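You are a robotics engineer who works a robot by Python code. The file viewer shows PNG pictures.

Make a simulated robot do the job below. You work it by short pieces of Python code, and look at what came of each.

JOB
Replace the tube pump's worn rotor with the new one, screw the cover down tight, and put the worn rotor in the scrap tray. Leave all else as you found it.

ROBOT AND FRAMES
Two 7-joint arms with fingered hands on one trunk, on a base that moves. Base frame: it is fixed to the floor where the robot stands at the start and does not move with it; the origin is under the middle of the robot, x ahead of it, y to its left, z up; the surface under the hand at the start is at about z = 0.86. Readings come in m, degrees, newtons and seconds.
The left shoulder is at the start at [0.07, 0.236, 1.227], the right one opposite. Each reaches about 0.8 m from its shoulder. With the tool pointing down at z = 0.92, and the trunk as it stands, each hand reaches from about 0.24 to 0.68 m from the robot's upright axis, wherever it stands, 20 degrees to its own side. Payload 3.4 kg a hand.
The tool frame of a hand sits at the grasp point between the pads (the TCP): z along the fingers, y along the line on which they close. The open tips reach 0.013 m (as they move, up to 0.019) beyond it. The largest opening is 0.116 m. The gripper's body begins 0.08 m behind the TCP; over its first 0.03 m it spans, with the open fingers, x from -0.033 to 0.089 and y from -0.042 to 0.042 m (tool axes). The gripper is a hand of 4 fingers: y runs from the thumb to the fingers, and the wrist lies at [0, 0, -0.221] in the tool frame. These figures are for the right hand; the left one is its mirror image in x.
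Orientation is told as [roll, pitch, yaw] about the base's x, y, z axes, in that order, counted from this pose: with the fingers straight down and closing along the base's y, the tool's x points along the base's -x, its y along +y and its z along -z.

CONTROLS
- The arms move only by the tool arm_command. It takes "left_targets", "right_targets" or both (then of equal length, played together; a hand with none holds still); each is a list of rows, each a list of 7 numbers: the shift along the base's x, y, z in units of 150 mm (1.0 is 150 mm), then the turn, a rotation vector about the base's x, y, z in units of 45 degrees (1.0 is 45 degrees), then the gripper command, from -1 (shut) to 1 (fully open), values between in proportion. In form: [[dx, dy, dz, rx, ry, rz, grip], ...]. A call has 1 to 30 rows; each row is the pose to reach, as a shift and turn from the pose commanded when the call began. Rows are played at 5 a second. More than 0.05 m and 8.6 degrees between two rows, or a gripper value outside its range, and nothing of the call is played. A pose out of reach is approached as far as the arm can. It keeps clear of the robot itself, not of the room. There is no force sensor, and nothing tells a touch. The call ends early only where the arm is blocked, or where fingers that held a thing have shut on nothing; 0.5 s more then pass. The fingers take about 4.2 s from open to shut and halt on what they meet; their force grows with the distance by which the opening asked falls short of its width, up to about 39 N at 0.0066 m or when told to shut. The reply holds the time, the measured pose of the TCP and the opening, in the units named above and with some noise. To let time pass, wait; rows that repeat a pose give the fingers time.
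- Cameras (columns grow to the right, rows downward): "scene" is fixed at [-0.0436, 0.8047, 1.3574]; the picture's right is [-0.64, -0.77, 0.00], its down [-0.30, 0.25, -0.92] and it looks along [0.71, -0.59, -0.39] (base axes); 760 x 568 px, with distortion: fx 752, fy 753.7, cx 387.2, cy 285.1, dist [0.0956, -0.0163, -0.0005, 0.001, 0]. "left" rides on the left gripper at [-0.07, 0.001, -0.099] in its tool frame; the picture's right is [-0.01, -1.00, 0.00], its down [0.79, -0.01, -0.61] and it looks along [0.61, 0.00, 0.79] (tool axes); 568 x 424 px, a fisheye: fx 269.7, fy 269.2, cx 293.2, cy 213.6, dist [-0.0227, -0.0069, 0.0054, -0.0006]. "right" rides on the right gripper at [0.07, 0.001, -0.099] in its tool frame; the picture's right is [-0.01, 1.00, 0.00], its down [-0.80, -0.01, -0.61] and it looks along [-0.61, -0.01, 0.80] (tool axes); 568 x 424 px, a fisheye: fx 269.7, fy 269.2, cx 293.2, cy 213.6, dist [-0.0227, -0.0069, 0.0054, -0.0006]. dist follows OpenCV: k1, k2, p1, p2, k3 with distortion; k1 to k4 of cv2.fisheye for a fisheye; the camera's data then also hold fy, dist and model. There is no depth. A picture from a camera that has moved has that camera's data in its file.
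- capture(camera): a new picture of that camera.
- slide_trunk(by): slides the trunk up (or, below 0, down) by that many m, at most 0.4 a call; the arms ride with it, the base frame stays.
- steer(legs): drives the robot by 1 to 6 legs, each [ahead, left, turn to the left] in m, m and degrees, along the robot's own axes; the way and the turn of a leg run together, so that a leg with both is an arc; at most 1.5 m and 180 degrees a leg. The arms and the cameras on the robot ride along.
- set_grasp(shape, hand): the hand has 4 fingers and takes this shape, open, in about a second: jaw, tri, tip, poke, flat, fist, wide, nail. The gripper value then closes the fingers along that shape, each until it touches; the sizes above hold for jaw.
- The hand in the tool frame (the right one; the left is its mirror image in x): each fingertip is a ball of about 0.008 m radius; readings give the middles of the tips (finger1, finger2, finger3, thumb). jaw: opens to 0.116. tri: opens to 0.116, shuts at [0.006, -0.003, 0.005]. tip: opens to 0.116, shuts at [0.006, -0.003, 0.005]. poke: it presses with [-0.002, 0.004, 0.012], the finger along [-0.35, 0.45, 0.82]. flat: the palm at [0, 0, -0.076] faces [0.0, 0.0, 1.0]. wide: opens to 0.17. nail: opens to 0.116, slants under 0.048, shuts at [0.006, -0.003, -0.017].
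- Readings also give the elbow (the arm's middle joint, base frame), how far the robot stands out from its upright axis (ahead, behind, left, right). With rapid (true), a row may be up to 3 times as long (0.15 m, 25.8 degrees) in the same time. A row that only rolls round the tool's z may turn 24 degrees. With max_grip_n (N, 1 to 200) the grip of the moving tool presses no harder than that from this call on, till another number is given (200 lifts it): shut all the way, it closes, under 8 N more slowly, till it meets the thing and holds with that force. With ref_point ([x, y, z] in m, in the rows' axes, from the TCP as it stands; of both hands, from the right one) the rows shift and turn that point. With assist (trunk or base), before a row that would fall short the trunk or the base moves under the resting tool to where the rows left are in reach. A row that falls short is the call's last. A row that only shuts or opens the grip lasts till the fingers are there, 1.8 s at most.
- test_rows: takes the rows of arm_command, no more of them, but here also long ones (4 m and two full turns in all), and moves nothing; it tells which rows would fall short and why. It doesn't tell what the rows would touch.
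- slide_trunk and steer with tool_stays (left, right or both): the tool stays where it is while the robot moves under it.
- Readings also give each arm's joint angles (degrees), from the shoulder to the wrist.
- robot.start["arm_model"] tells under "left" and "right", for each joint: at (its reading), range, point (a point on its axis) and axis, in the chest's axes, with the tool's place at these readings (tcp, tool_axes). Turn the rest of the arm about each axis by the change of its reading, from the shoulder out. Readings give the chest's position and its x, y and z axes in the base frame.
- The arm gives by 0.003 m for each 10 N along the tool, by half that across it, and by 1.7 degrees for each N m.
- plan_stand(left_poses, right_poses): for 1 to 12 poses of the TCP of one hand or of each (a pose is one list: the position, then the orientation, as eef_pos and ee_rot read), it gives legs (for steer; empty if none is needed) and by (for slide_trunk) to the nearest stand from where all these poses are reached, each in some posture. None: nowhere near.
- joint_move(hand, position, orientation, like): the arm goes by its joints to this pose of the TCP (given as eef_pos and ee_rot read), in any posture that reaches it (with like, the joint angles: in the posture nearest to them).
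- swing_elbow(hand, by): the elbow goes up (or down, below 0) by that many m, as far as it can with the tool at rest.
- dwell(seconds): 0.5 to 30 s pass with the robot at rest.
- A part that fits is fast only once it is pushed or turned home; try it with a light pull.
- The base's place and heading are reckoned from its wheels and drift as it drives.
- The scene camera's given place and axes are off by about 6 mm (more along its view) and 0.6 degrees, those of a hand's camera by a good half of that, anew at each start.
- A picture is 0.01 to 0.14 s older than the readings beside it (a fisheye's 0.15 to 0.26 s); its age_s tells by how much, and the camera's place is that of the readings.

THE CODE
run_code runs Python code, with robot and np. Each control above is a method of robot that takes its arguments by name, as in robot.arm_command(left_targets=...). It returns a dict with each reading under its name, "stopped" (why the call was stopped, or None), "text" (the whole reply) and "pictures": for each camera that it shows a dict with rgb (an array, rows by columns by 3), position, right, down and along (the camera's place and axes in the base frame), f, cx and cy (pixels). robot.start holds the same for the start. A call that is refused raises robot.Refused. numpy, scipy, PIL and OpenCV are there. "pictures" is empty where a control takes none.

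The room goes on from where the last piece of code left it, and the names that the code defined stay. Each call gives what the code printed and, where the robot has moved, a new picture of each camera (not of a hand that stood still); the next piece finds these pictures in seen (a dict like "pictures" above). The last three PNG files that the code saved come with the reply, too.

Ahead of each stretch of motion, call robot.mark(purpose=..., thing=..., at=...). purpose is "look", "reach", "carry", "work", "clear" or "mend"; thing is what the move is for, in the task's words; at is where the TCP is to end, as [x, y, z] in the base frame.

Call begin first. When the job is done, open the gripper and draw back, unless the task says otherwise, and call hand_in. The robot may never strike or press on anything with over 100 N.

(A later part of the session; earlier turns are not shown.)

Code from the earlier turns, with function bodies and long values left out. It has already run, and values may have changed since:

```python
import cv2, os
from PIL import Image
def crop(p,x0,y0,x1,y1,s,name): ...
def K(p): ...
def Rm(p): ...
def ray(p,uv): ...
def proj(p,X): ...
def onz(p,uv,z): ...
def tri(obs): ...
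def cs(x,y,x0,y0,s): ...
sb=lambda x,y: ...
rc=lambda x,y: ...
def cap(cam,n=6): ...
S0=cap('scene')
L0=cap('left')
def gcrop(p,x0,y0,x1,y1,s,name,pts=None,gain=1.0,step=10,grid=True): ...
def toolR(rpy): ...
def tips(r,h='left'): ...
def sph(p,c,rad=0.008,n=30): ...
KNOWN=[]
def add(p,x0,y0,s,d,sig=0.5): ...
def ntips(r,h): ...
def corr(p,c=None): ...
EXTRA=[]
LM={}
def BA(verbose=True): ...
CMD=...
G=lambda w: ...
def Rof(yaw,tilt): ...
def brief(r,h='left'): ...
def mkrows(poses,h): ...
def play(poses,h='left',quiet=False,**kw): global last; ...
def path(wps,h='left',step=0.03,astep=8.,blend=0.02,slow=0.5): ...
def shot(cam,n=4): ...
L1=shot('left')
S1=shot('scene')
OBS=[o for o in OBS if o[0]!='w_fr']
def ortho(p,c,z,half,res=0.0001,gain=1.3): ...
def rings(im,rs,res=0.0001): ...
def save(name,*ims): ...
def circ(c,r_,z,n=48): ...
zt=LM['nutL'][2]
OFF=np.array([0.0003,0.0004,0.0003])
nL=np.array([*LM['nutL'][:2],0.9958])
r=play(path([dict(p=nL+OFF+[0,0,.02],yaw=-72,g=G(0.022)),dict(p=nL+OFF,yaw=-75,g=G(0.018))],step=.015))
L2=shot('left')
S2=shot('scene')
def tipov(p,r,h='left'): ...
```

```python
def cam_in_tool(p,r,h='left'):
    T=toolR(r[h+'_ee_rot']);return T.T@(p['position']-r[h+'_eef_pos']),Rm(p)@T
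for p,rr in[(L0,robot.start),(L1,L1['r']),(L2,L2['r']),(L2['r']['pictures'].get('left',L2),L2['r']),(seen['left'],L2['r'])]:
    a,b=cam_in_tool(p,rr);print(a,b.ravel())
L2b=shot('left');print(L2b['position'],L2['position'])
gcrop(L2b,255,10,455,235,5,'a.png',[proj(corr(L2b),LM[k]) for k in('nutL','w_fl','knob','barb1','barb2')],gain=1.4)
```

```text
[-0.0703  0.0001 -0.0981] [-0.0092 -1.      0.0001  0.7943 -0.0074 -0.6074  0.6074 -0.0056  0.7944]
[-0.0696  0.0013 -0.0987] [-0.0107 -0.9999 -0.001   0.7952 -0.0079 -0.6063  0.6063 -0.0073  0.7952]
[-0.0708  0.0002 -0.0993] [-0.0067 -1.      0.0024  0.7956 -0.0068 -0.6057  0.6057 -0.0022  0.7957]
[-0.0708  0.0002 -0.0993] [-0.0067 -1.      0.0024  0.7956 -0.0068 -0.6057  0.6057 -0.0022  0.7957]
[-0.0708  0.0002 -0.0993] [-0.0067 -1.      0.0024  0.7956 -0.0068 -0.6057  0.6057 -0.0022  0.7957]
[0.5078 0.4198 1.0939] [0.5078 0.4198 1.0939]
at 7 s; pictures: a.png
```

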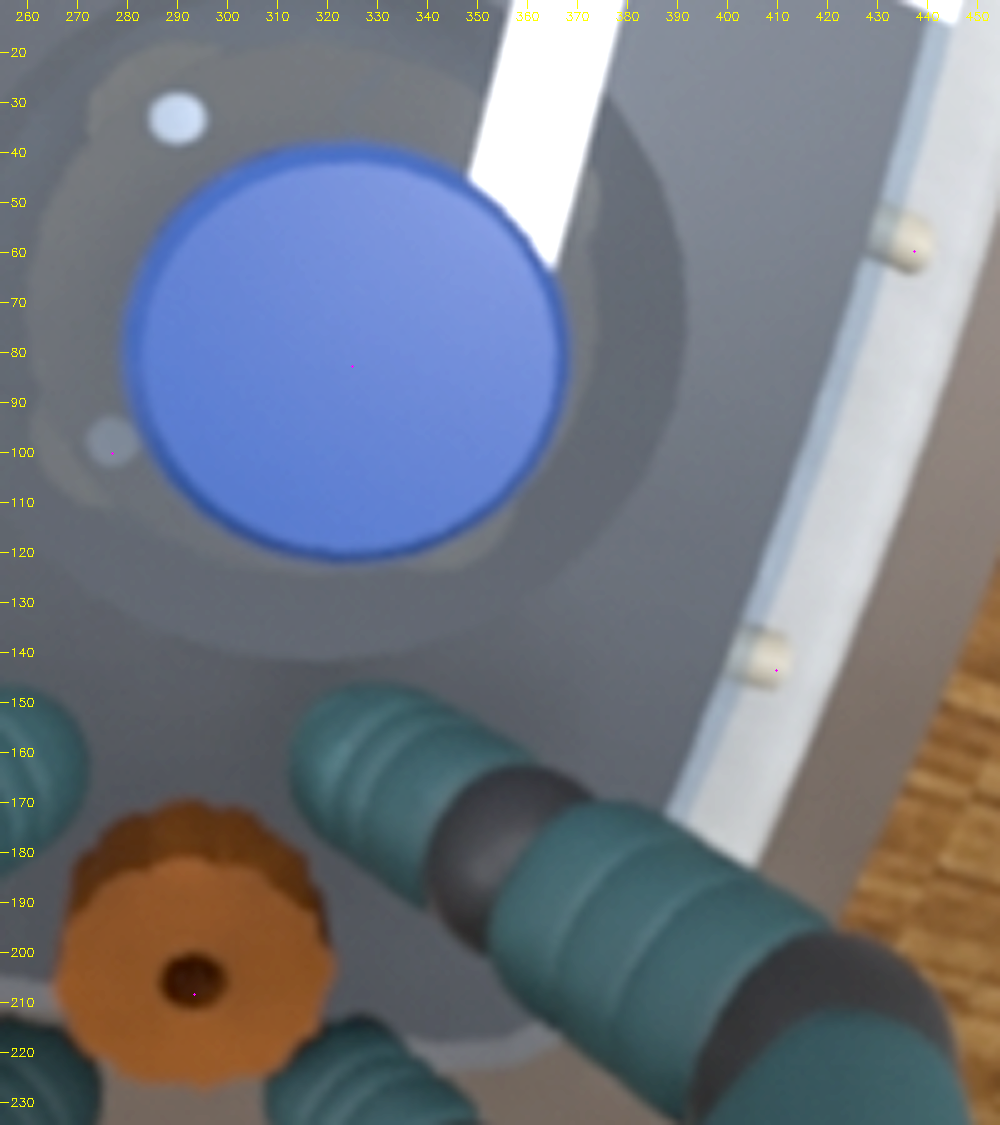

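```python
add(L2b,255,10,5,dict(nutL=(194,981),knob=(349,355),w_fl=(112,441),w_fr=(178,118),barb1=(778,662),barb2=(918,245)),0.6)
add(L1,255,0,6,dict(w_fr=(443,255)),0.6)
t2=tips(L2['r'])
for i in (1,2): KNOWN.append((t2[i],S2,proj(corr(S2),t2[i]),0.8))
BA()
CT=np.array([-0.0702,0.0006,-0.0987]);CR=np.array([[-0.0089,-1,0.0005],[0.795,-0.0074,-0.6065],[0.6065,-0.005,0.7951]]);u,s_,vt=np.linalg.svd(CR);CR=u@vt
def toolpose(p):
    T=Rm(p).T@CR;return p['position']-T@CT,T
def intool(p,X):
    o,T=toolpose(p);return (np.array(X)-o)@T
print(toolpose(L2b)[0],toolpose(L1)[0],toolpose(L0)[0]);print(intool(L2b,LM['nutL']))
```

```text
scene [ 5.3599  3.5521 -8.1325] [ 0.4474 -0.1011 -0.1288]
left [ 1.693   1.4061 -1.3345] [-0.6619  0.3875 -0.2406]
right [-0.5697  1.3098 -0.5444] [ 0.4503 -0.0174 -0.1207]
barb1 [0.4285 0.4509 0.9592] [0.4 0.3 0.6]
barb2 [0.4329 0.3989 0.9594] [0.4 0.3 0.6]
cap1 [ 0.4583 -0.1299  0.875 ] [1.2 1.8 1.7]
cap2 [ 0.4638 -0.1995  0.8751] [1.3 2.2 1.7]
knob [0.4922 0.4299 1.0001] [0.3 0.3 0.6]
nutL [0.4877 0.4877 0.9957] [0.4 0.4 0.5]
nutR [0.4966 0.3724 0.9958] [0.4 0.4 0.5]
p_fl [0.4787 0.1932 0.8887] [0.8 0.6 0.7]
p_fr [0.4815 0.162  0.8888] [0.9 0.7 0.8]
p_nl [0.4474 0.1909 0.8887] [0.7 0.6 0.7]
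p_nr [0.4501 0.1597 0.8888] [0.8 0.6 0.8]
ring [ 0.4511 -0.0452  0.8765] [1.1 1.3 1.5]
rtop [0.4645 0.1762 0.909 ] [0.7 0.6 0.9]
t_fl [0.5113 0.2372 0.8829] [0.8 0.6 0.8]
t_fr [0.5206 0.1233 0.8827] [0.9 0.7 0.9]
t_nl [0.4077 0.2291 0.883 ] [0.7 0.6 0.8]
t_nr [0.4169 0.1157 0.8826] [0.8 0.7 0.8]
w_fl [0.5066 0.4467 0.9733] [0.4 0.4 0.5]
w_fr [0.5088 0.4155 0.9723] [0.4 0.4 4. ]
w_nl [0.4753 0.4446 0.9733] [0.5 0.4 0.6]
w_nr [0.4777 0.4135 0.9733] [0.5 0.4 0.6]
rms 0.5398169133285133 worst []
[0.4887 0.4873 0.9951] [0.4862 0.4871 1.0545] [0.344  0.4525 1.1253]
[ 0.0007 -0.0009 -0.0005]
at 7 s; pictures: none, as the robot has not moved
```

```python
c=CMD['left']
r=play([(c['p']+[-0.0007,0.0002,0.0003],c['yaw'],c['tilt'],G(0.008))],quiet=True,max_grip_n=200) if False else None
pp=c['p']+[-0.0007,0.0002,0.0003]
r=play([(pp,c['yaw'],c['tilt'],G(0.012)),(pp,c['yaw'],c['tilt'],-1.)]);print(r['text'])
L3=shot('left');S3=shot('scene')
def show(L,S,box=(230,330,340,410)):
    gcrop(L,230,135,360,265,6,'a.png',gain=1.5);gcrop(S,*box,9,'b.png',gain=1.5)
show(L3,S3)
```

```text
t 9.5 stopped None pos [0.4881, 0.4867, 0.9951] rot [-0.2, 0.1, -74.6] w 0.0 cmd [0.4872 0.4888 0.9964] -75.0
  tips [[-0.0189, 0.0053, 0.003], [0.0191, 0.006, 0.0041], [0.0192, -0.0022, 0.0024], [-0.0191, -0.0038, 0.0035]] 
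  joints [-45.0, 122.1, 20.6, 78.1, -60.5, 68.6, -164.2] elbow [0.1979, 0.4615, 1.3167] chest [0.0031, 0.0033, 1.2277] [-0.0026, -0.004, 0.1]
time_s: 9.5
left_eef_pos: [0.4881, 0.4867, 0.9951]
left_ee_rot: [-0.2, 0.1, -74.6]
left_gripper_width: 0.0
left_shape: tri
left_fingertips: [[-0.0189, 0.0053, 0.003], [0.0191, 0.006, 0.0041], [0.0192, -0.0022, 0.0024], [-0.0191, -0.0038, 0.0035]]
left_joint angles: [-45.0, 122.1, 20.6, 78.1, -60.5, 68.6, -164.2]
left_elbow: [0.1979, 0.4615, 1.3167]
right_eef_pos: [0.4651, 0.0949, 1.1306]
right_ee_rot: [0.0, 0.0, 0.0]
right_gripper_width: 0.1158
right_shape: jaw
right_fingertips: [[0.0195, 0.0654, 0.0048], [-0.0185, 0.067, 0.005], [-0.0193, -0.0664, 0.0053], [0.0185, -0.0662, 0.0049]]
right_joint angles: [99.4, -7.4, -77.5, 60.8, -87.2, 104.3, 159.6]
right_elbow: [0.334, -0.1708, 1.279]
left joints allow a turn about the tool's z of: [10.0, -350.0]
trunk travel left (down, up): [-0.733, 0.207]
robot x, y, heading: [-0.0026, -0.004, 0.1]
stands out: [0.542, 0.263, 0.55, 0.292]
chest position: [0.0031, 0.0033, 1.2277]
chest axes: [[1.0, 0.0002, -0.0026], [-0.0002, 1.0, -0.0026], [0.0026, 0.0026, 1.0]]
at 10 s; pictures: scene, left, a.png, b.png
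```

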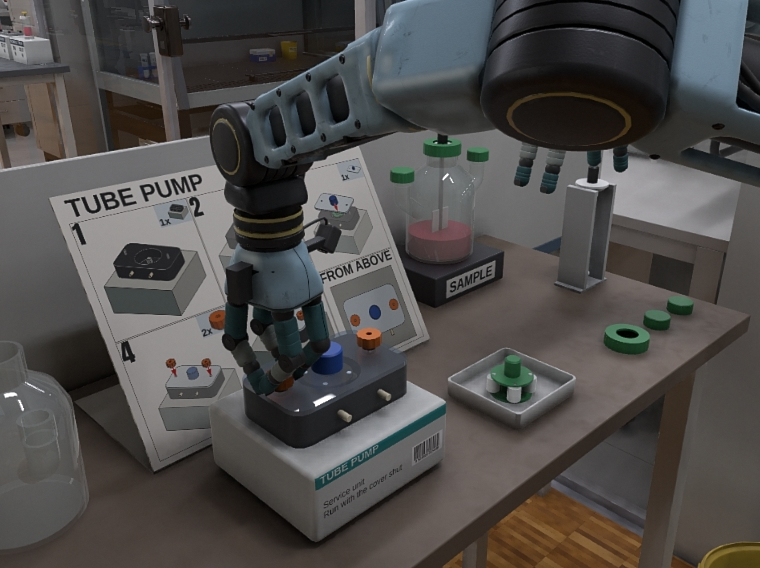

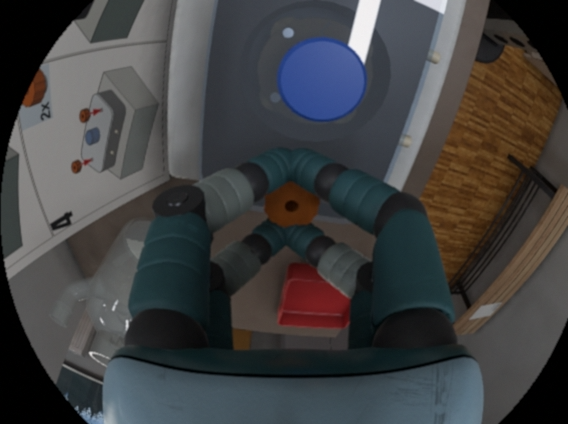

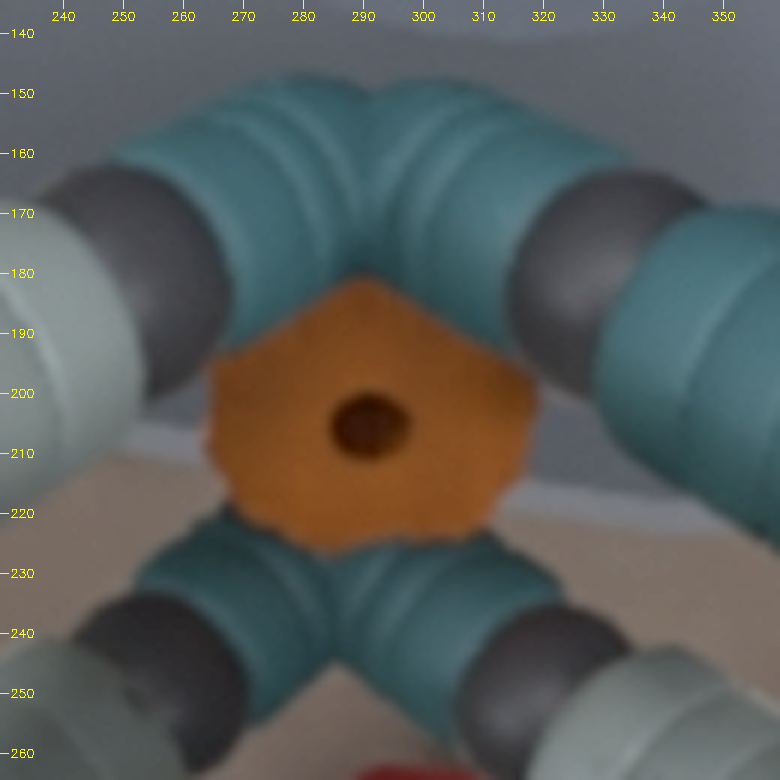

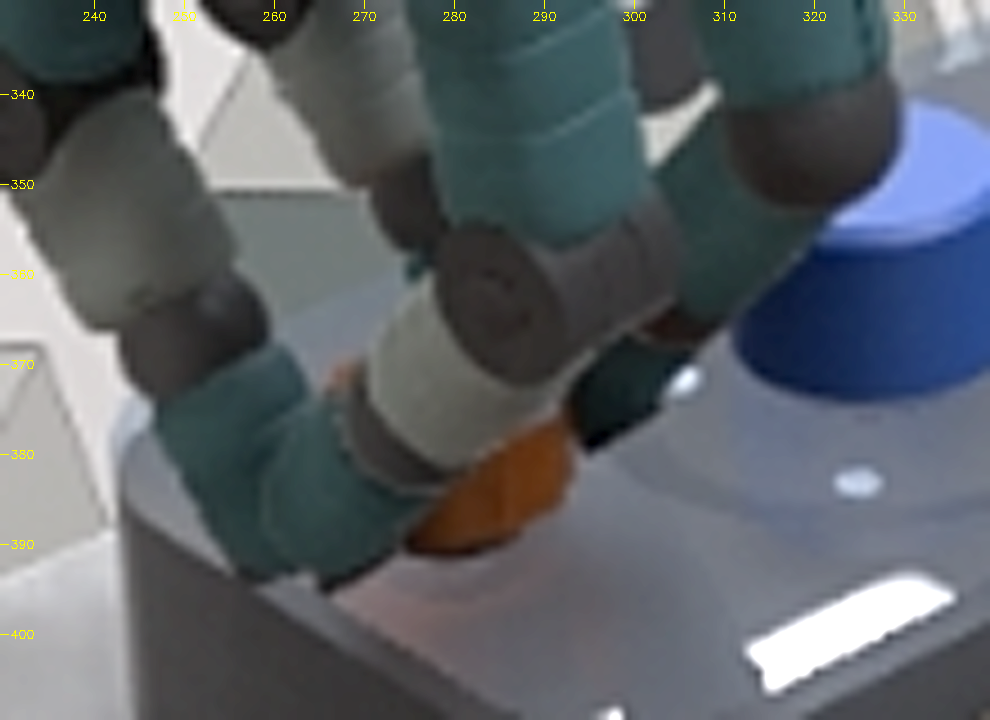

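```python
def roll(dyaw,dz=0.,rate=20.,h='left',g=None,**kw):
    c=CMD[h];n=int(np.ceil(abs(dyaw)/rate))+1
    w=np.ones(n);w[0]=w[-1]=.5;f=np.cumsum(w)/w.sum()
    return play([(c['p']+[0,0,dz*t],c['yaw']+dyaw*t,c['tilt'],c['g'] if g is None else g) for t in f],h,**kw)
robot.mark(purpose='work',thing='unscrew the left thumb nut',at=list(CMD['left']['p']))
r=roll(105,0,15)
L4=shot('left');S4=shot('scene')
def pair(name,ps,box=(250,160,335,245),s=6,gain=1.8):
    x0,y0,x1,y1=box
    save(name,*[(255*np.clip(cv2.resize(p['rgb'][y0:y1,x0:x1],None,fx=s,fy=s,interpolation=cv2.INTER_CUBIC)/255.*gain,0,1)**.8).astype(np.uint8) for p in ps])
pair('a.png',[L3,L4]);gcrop(S4,230,330,340,410,9,'b.png',gain=1.5)
```

```text
t 12.0 stopped None pos [0.4885, 0.4887, 0.9967] rot [0.1, 0.2, 30.0] w 0.0 cmd [0.4872 0.4888 0.9964] 30.0
  tips [[-0.0189, 0.0053, 0.003], [0.0188, 0.0075, 0.0063], [0.019, 0.0016, -0.0006], [-0.0191, -0.0038, 0.0035]] 
  joints [-40.5, 131.2, 6.3, 78.5, -46.7, 61.8, -65.2] elbow [0.2104, 0.4388, 1.3472] chest [0.0031, 0.0021, 1.2269] [-0.0026, -0.004, 0.1]
at 12 s; pictures: scene, left, a.png, b.png
```

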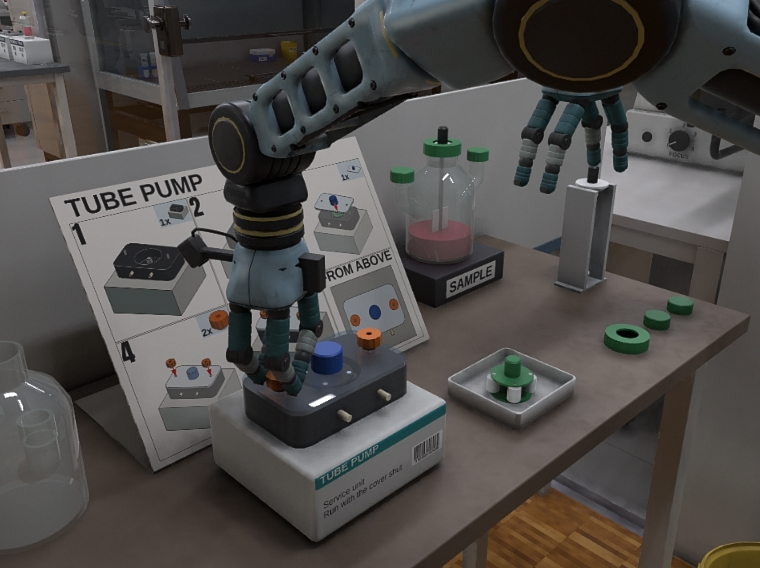

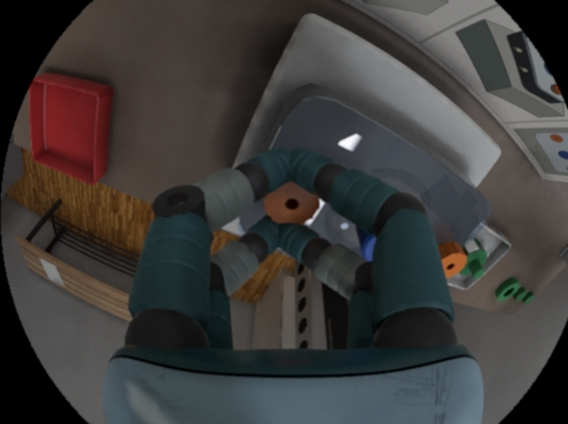

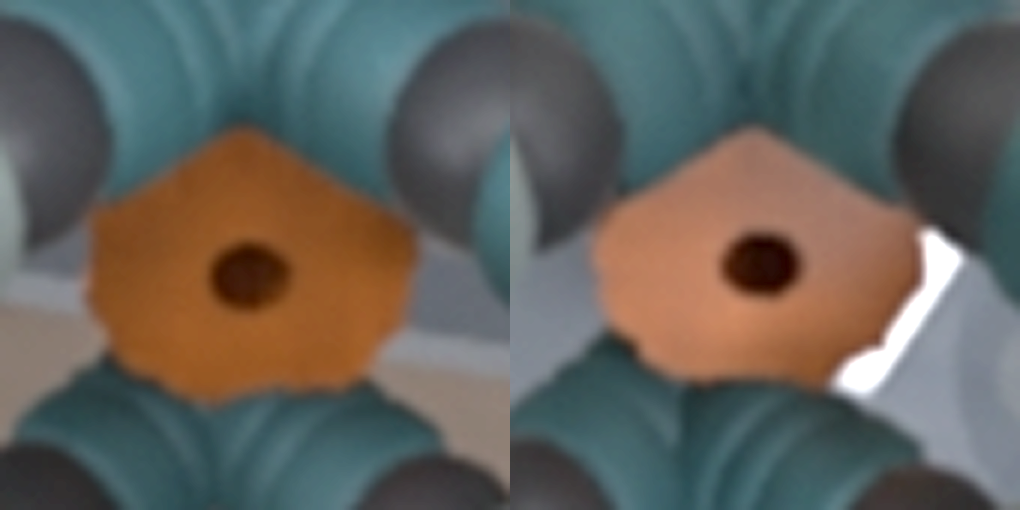

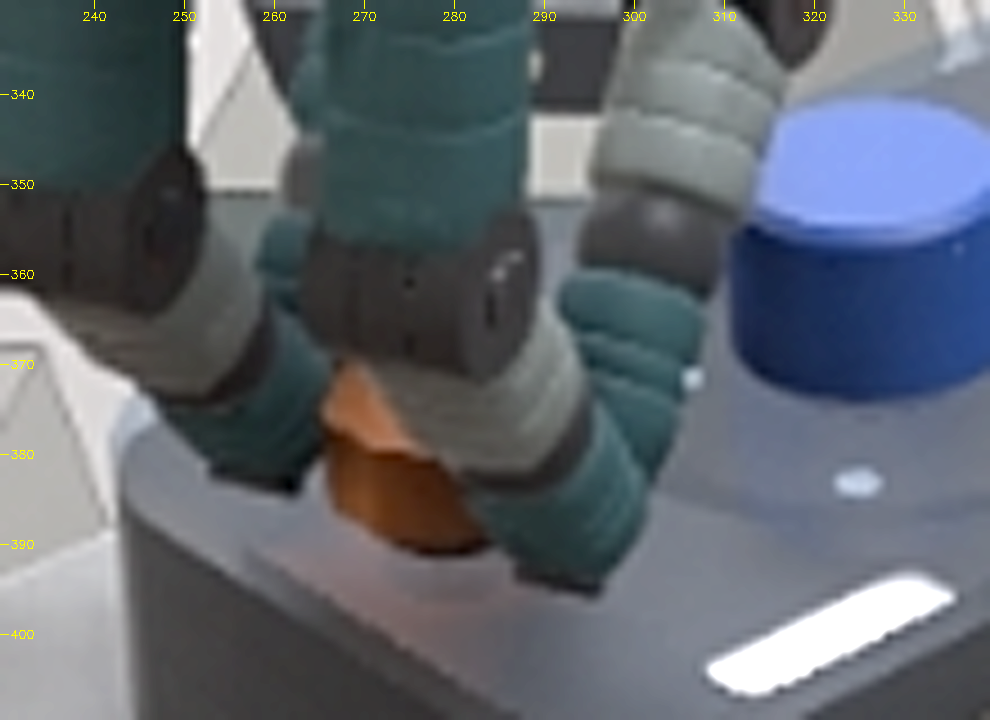

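```python
pair('a.png',[S1,S2,S3,S4],box=(260,360,298,396),s=10,gain=1.8)
save('b.png',*[rings(ortho(p,LM['nutL'],LM['nutL'][2],.018,.0001,2),[.003,.015],.0001) for p in(L1,L2b,L3,L4)])
print(toolpose(L3)[0],toolpose(L4)[0])
```

```text
[0.4877 0.488  0.9951] [0.4864 0.4879 0.9963]
at 12 s; pictures: a.png, b.png
```

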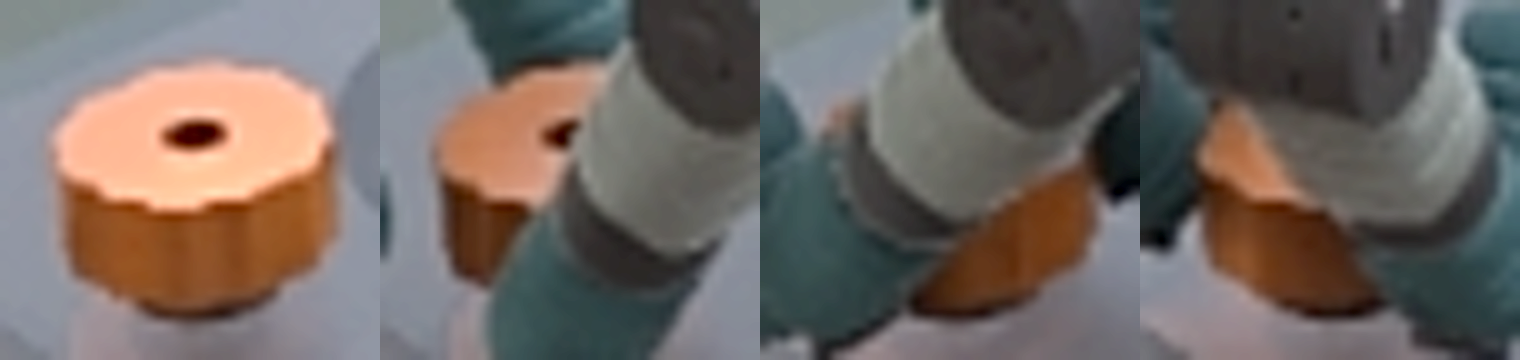

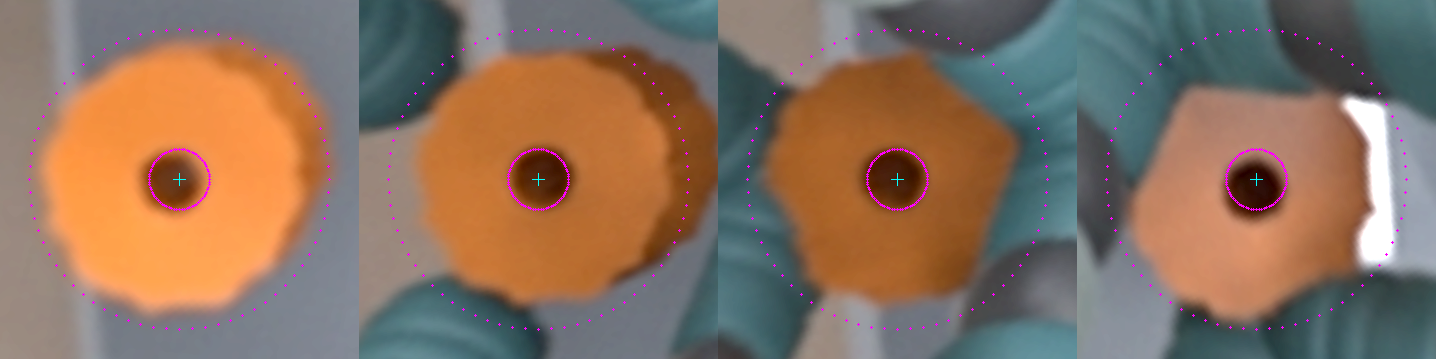

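```python
r=roll(225,0.0005,20);print([l for l in r['text'].split('\n') if 'allow' in l])
L5=shot('left');S5=shot('scene')
pair('a.png',[L3,L4,L5],s=5);pair('b.png',[S1,S4,S5],box=(255,355,303,398),s=10,gain=1.8)
print(toolpose(L5)[0])
```

```text
t 15.3 stopped None pos [0.4877, 0.4874, 0.9978] rot [-0.1, 0.1, -104.7] w 0.0 cmd [0.4872 0.4888 0.9969] 255.0
  tips [[-0.0189, 0.0053, 0.003], [0.0188, 0.0075, 0.0063], [0.0186, 0.0021, -0.0014], [-0.0183, -0.0042, 0.0018]] 
  joints [-40.1, 138.2, -1.8, 78.7, -35.7, 57.5, 154.9] elbow [0.222, 0.4212, 1.3663] chest [0.003, 0.0018, 1.2272] [-0.0025, -0.004, 0.1]
["left joints allow a turn about the tool's z of: [340.0, -20.0]"]
[0.4876 0.4884 0.9975]
at 15 s; pictures: scene, left, a.png, b.png
```

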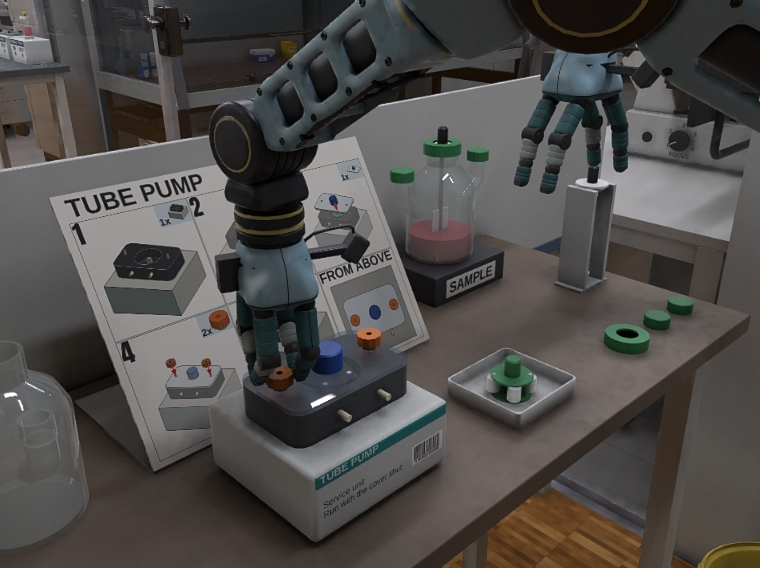

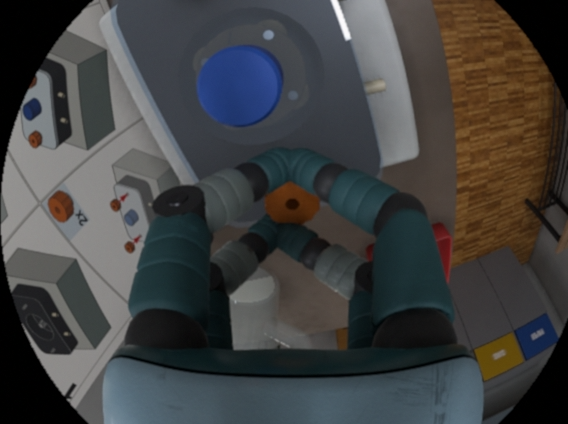

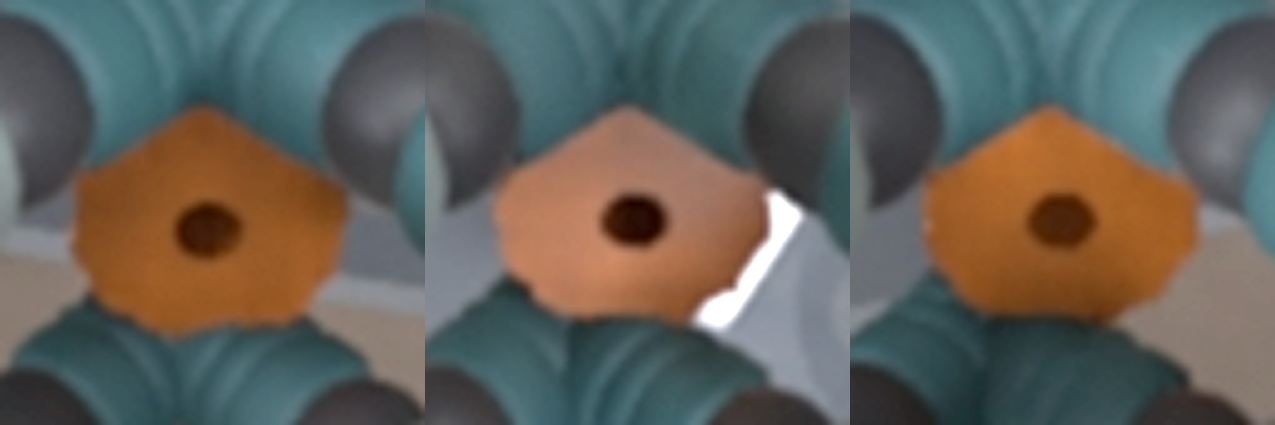

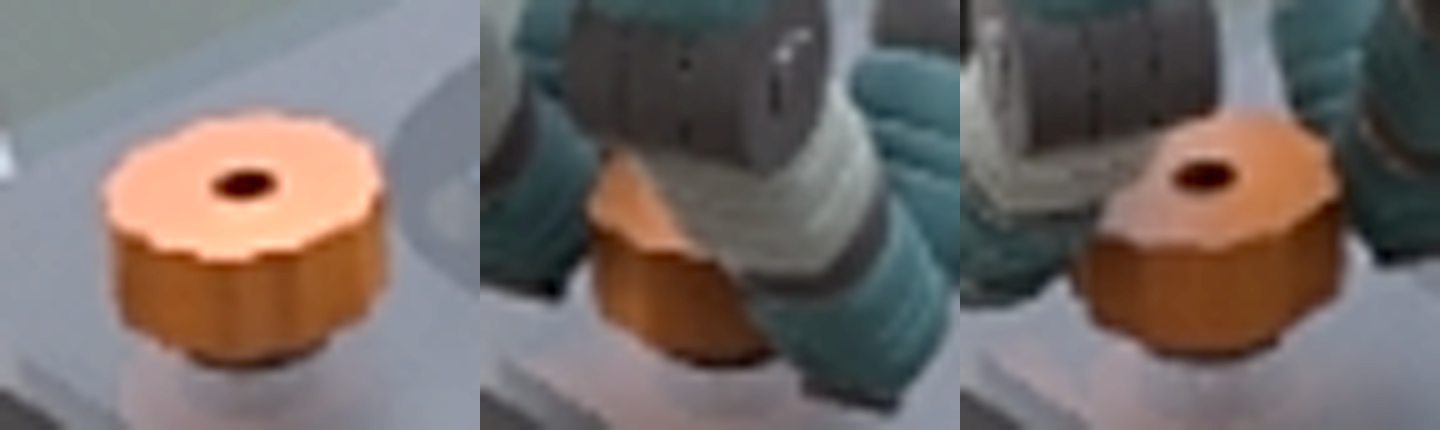

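```python
def grip(g,h='left',**kw):
    c=CMD[h];return play([(c['p'],c['yaw'],c['tilt'],g)],h,**kw)
def rewind(dyaw,p=None,h='left',w=0.016):
    c=CMD[h];p=c['p'] if p is None else np.array(p);n=int(np.ceil(abs(dyaw)/23))+1
    ww=np.ones(n);ww[0]=ww[-1]=.5;f=np.cumsum(ww)/ww.sum()
    return play([(c['p'],c['yaw'],c['tilt'],G(w))]+[(c['p']+(p-c['p'])*t,c['yaw']+dyaw*t,c['tilt'],G(w)) for t in f],h)
r=rewind(-330,[0.4875,0.4882,0.9952])
r=grip(-1.,max_grip_n=18)
L6=shot('left');S6=shot('scene');print(toolpose(L6)[0])
pair('a.png',[L3,L6],s=5)
```

```text
t 20.0 stopped None pos [0.4878, 0.4877, 0.995] rot [0.0, 0.1, -74.8] w 0.0166 cmd [0.4875 0.4882 0.9952] -75.0
  tips [[-0.019, 0.0172, 0.0037], [0.0186, 0.0159, 0.0052], [0.019, -0.0172, 0.0056], [-0.0185, -0.0157, 0.0035]] 
  joints [-52.4, 114.7, 36.4, 78.9, -71.6, 75.2, -160.8] elbow [0.1869, 0.477, 1.2879] chest [0.0036, 0.0022, 1.2251] [-0.0026, -0.004, 0.1]
t 21.5 stopped None pos [0.4869, 0.4874, 0.9958] rot [0.0, 0.1, -74.7] w 0.0 cmd [0.4875 0.4882 0.9952] -75.0
  tips [[-0.019, 0.0063, 0.0041], [0.0186, 0.0044, 0.0038], [0.0193, -0.0035, 0.0042], [-0.0189, -0.005, 0.0033]] 
  joints [-52.3, 114.7, 36.4, 78.8, -71.6, 75.2, -160.7] elbow [0.1869, 0.477, 1.2879] chest [0.0033, 0.0034, 1.2272] [-0.0026, -0.004, 0.1]
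[0.487  0.4885 0.9958]
at 21 s; pictures: scene, left, a.png
```

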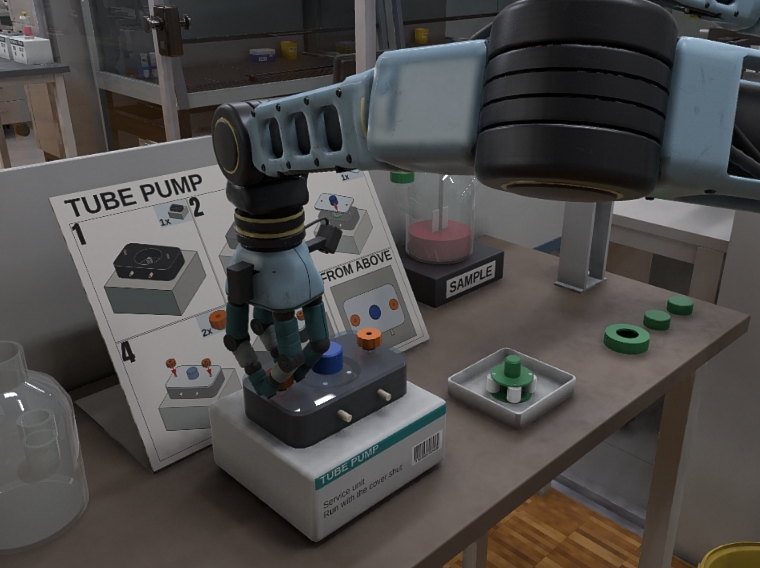

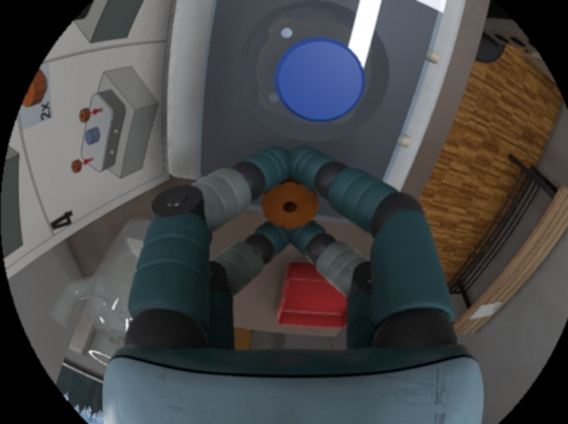

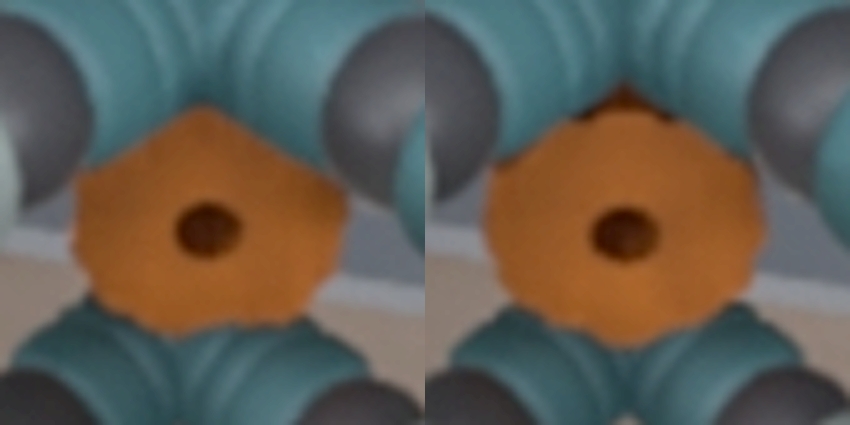

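```python
r=roll(330,0.004,22)
L7=shot('left');S7=shot('scene');print(toolpose(L7)[0])
pair('a.png',[L6,L7],s=5);pair('b.png',[S1,S5,S7],box=(255,350,303,398),s=10,gain=1.8)
```

```text
t 25.4 stopped None pos [0.4888, 0.4867, 0.9983] rot [0.2, -0.3, -104.9] w 0.0 cmd [0.4875 0.4882 0.9992] 255.0
  tips [[-0.0191, 0.0057, 0.0048], [0.0191, 0.009, 0.0064], [0.0195, 0.0001, 0.0031], [-0.0185, -0.0031, 0.0027]] 
  joints [-39.9, 136.9, -0.5, 78.3, -37.1, 58.5, 155.3] elbow [0.2171, 0.4242, 1.364] chest [0.0043, 0.0028, 1.227] [-0.0026, -0.004, 0.1]
[0.489  0.4865 0.9993]
at 25 s; pictures: scene, left, a.png, b.png
```

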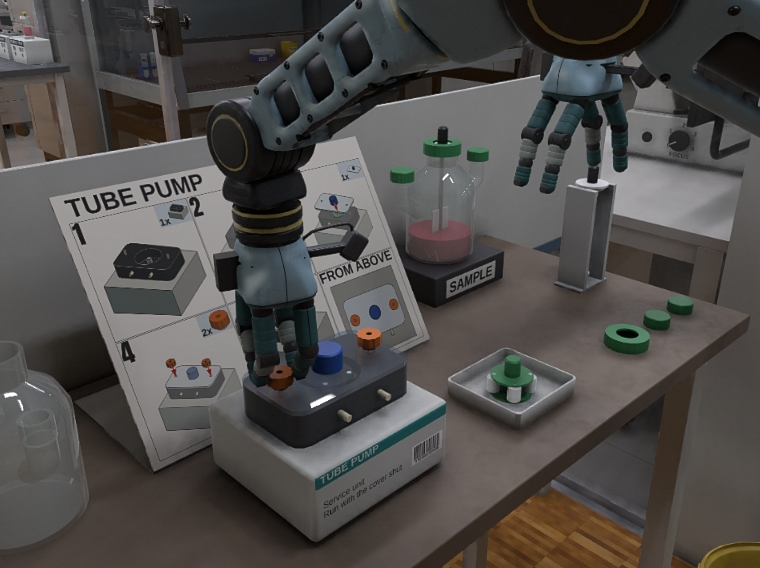

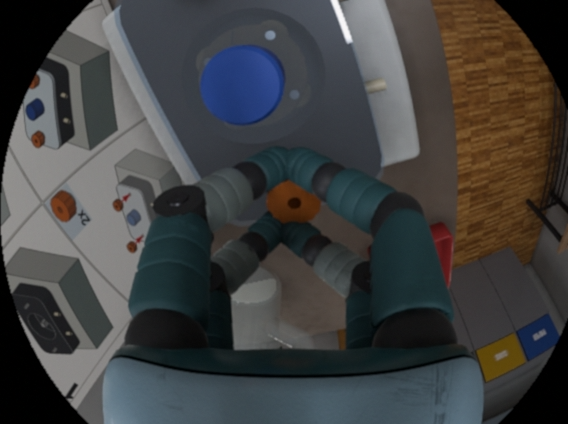

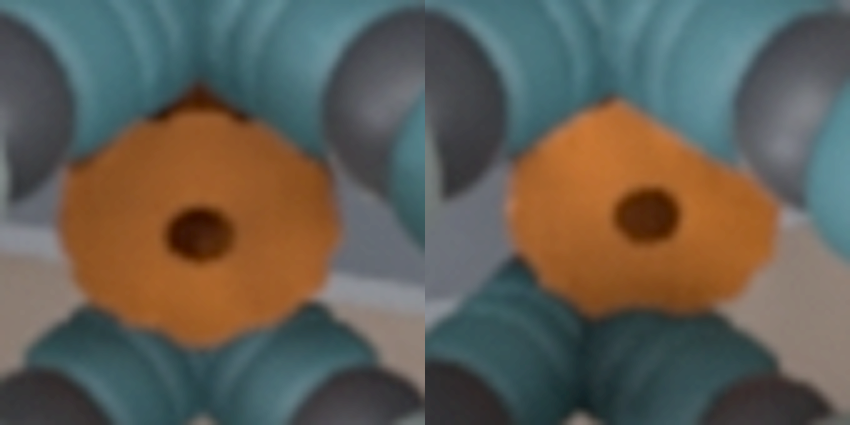

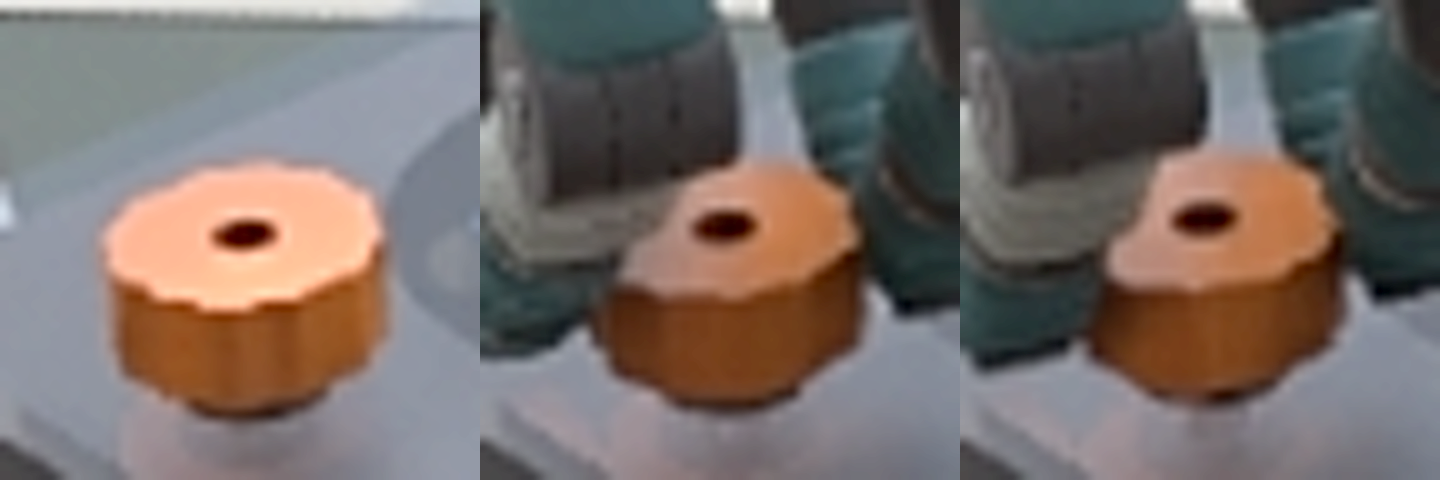

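```python
def hole(p,uv,rx=5,ry=3.5):
    im=p['rgb'][...,0].astype(float);u,v=uv
    for _ in range(6):
        Y,X=np.mgrid[int(v)-10:int(v)+11,int(u)-12:int(u)+13];m=((X-u)/rx)**2+((Y-v)/ry)**2<1
        I=im[Y,X];hi=np.percentile(I[m],80);lo=I[m].min();w=np.clip((lo+.7*(hi-lo))-I,0,None)*m
        u,v=(w*X).sum()/w.sum(),(w*Y).sum()/w.sum()
    return np.array([u,v])
H0={k:hole(S1,proj(corr(S1),LM[k])) for k in('nutL','nutR')}
def rise(S,k,guess):
    a=proj(corr(S),LM[k]);d=(proj(corr(S),LM[k]+[0,0,.005])-a)/5
    uv=hole(S,H0[k]+d*guess);e=uv-H0[k];z=e@d/(d@d);return round(z,2),(e-z*d).round(2)
print(rise(S5,'nutL',1),rise(S7,'nutL',2))
def stroke_off(k,up,xy,span=330):
    rewind(-span,[xy[0],xy[1],LM[k][2]+up*.001-0.0018])
    grip(-1.,quiet=True)
    c=CMD['left'];n=int(np.ceil(span/22))+1;w=np.ones(n);w[0]=w[-1]=.5;f=np.cumsum(w)/w.sum()
    z=f*span/360*.001+np.clip((f-.8)/.2,0,1)*.0025
    r=play([(c['p']+[0,0,dz],c['yaw']+span*t,c['tilt'],-1.) for t,dz in zip(f,z)])
    L=shot('left');S=shot('scene');print('rise',rise(S,k,up+1.5),'hole in hand view',hole(L,(292,205),10,8))
    return L,S
L8,S8=stroke_off('nutL',1.85,(0.4877,0.4880))
pair('a.png',[L6,L8],s=5);pair('b.png',[S1,S7,S8],box=(255,350,303,398),s=10,gain=1.8)
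```

```text
(np.float64(0.87), array([-0.02,  0.  ])) (np.float64(1.69), array([ 0.08, -0.01]))
t 30.1 stopped None pos [0.4874, 0.4857, 0.9964] rot [-0.1, -0.1, -74.8] w 0.0159 cmd [0.4877 0.488  0.9957] -75.0
  tips [[-0.0191, 0.0161, 0.0036], [0.0191, 0.0165, 0.0047], [0.0187, -0.0154, 0.0053], [-0.0188, -0.0158, 0.0051]] 
  joints [-52.3, 114.9, 36.3, 78.5, -71.0, 75.3, -161.1] elbow [0.188, 0.4769, 1.2862] chest [0.0038, 0.0032, 1.2277] [-0.0026, -0.004, 0.1]
t 35.3 stopped None pos [0.487, 0.4866, 0.9972] rot [-0.2, -0.3, -104.8] w 0.0001 cmd [0.4877 0.488  0.9991] 255.0
  tips [[-0.0185, 0.0073, 0.0038], [0.0194, 0.0054, 0.0055], [0.019, -0.0014, 0.0029], [-0.0194, -0.0034, 0.004]] 
  joints [-40.3, 136.7, 0.2, 78.2, -37.9, 59.0, 155.9] elbow [0.2208, 0.4211, 1.3585] chest [0.0042, 0.0033, 1.2261] [-0.0026, -0.004, 0.1]
rise (np.float64(2.46), array([-0.32,  0.02])) hole in hand view [291.4459 205.9839]
at 35 s; pictures: scene, a.png, b.png
```

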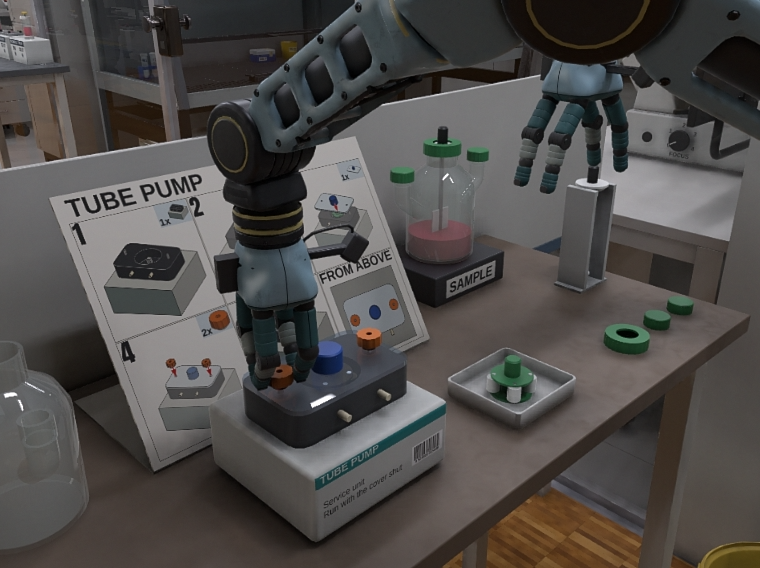

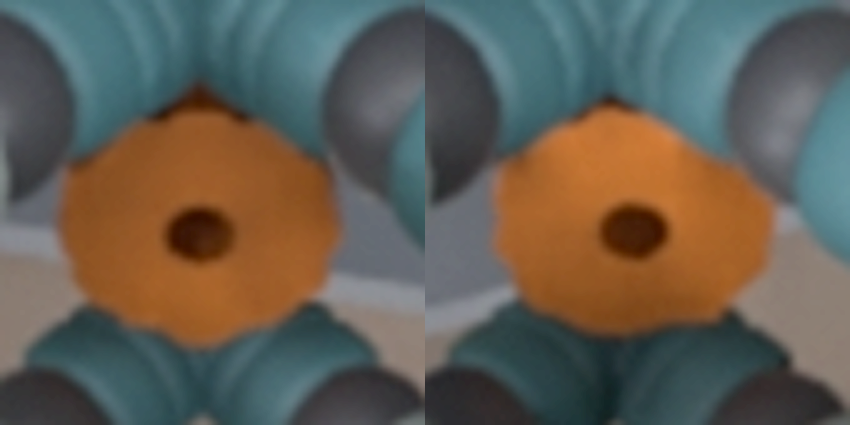

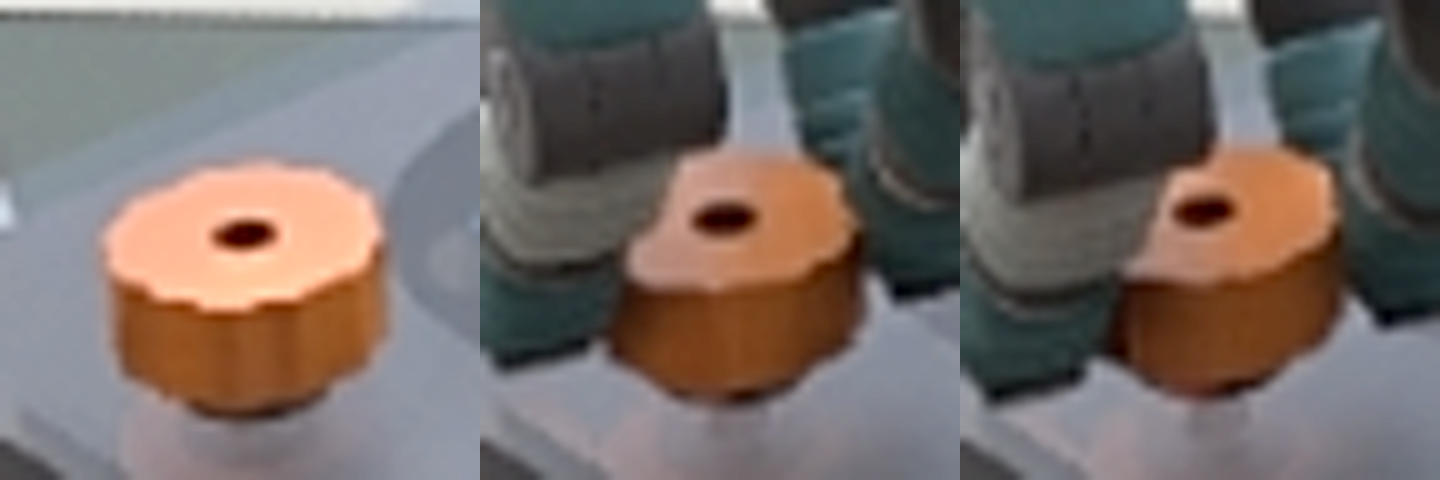

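```python
up=2.55;hist=[]
for i in range(2):
    L9,S9=stroke_off('nutL',up,(0.4877,0.4882))
    z,e=rise(S9,'nutL',up+1.5);hist.append((L9,S9,z));d=z-up;up=z
    if not 0.5<d<1.3 or np.abs(e).max()>.7: break
pair('a.png',[L8]+[h[0] for h in hist],s=5);pair('b.png',[S8]+[h[1] for h in hist],box=(255,350,303,398),s=10,gain=1.8)
```

```text
t 40.1 stopped None pos [0.4875, 0.4866, 0.9964] rot [-0.3, -0.1, -75.1] w 0.0174 cmd [0.4877 0.4882 0.9964] -75.0
  tips [[-0.0201, 0.016, 0.0054], [0.0188, 0.0159, 0.0043], [0.0198, -0.0163, 0.005], [-0.0192, -0.0162, 0.0036]] 
  joints [-52.7, 114.8, 37.0, 78.3, -71.3, 75.7, -161.3] elbow [0.1871, 0.4752, 1.287] chest [0.0031, 0.003, 1.2259] [-0.0026, -0.004, 0.1]
t 45.5 stopped None pos [0.4873, 0.4877, 0.9971] rot [-0.1, -0.2, -104.8] w 0.0001 cmd [0.4877 0.4882 0.9998] 255.0
  tips [[-0.0194, 0.0046, 0.0045], [0.0187, 0.0064, 0.0057], [0.0185, -0.0038, 0.004], [-0.0193, -0.0066, 0.0036]] 
  joints [-39.7, 136.1, 0.5, 78.7, -38.9, 59.1, 156.5] elbow [0.2162, 0.4263, 1.3602] chest [0.0037, 0.0042, 1.2255] [-0.0026, -0.004, 0.1]
rise (np.float64(4.59), array([-2.59,  0.17])) hole in hand view [291.7181 206.2945]
at 45 s; pictures: scene, a.png, b.png
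```

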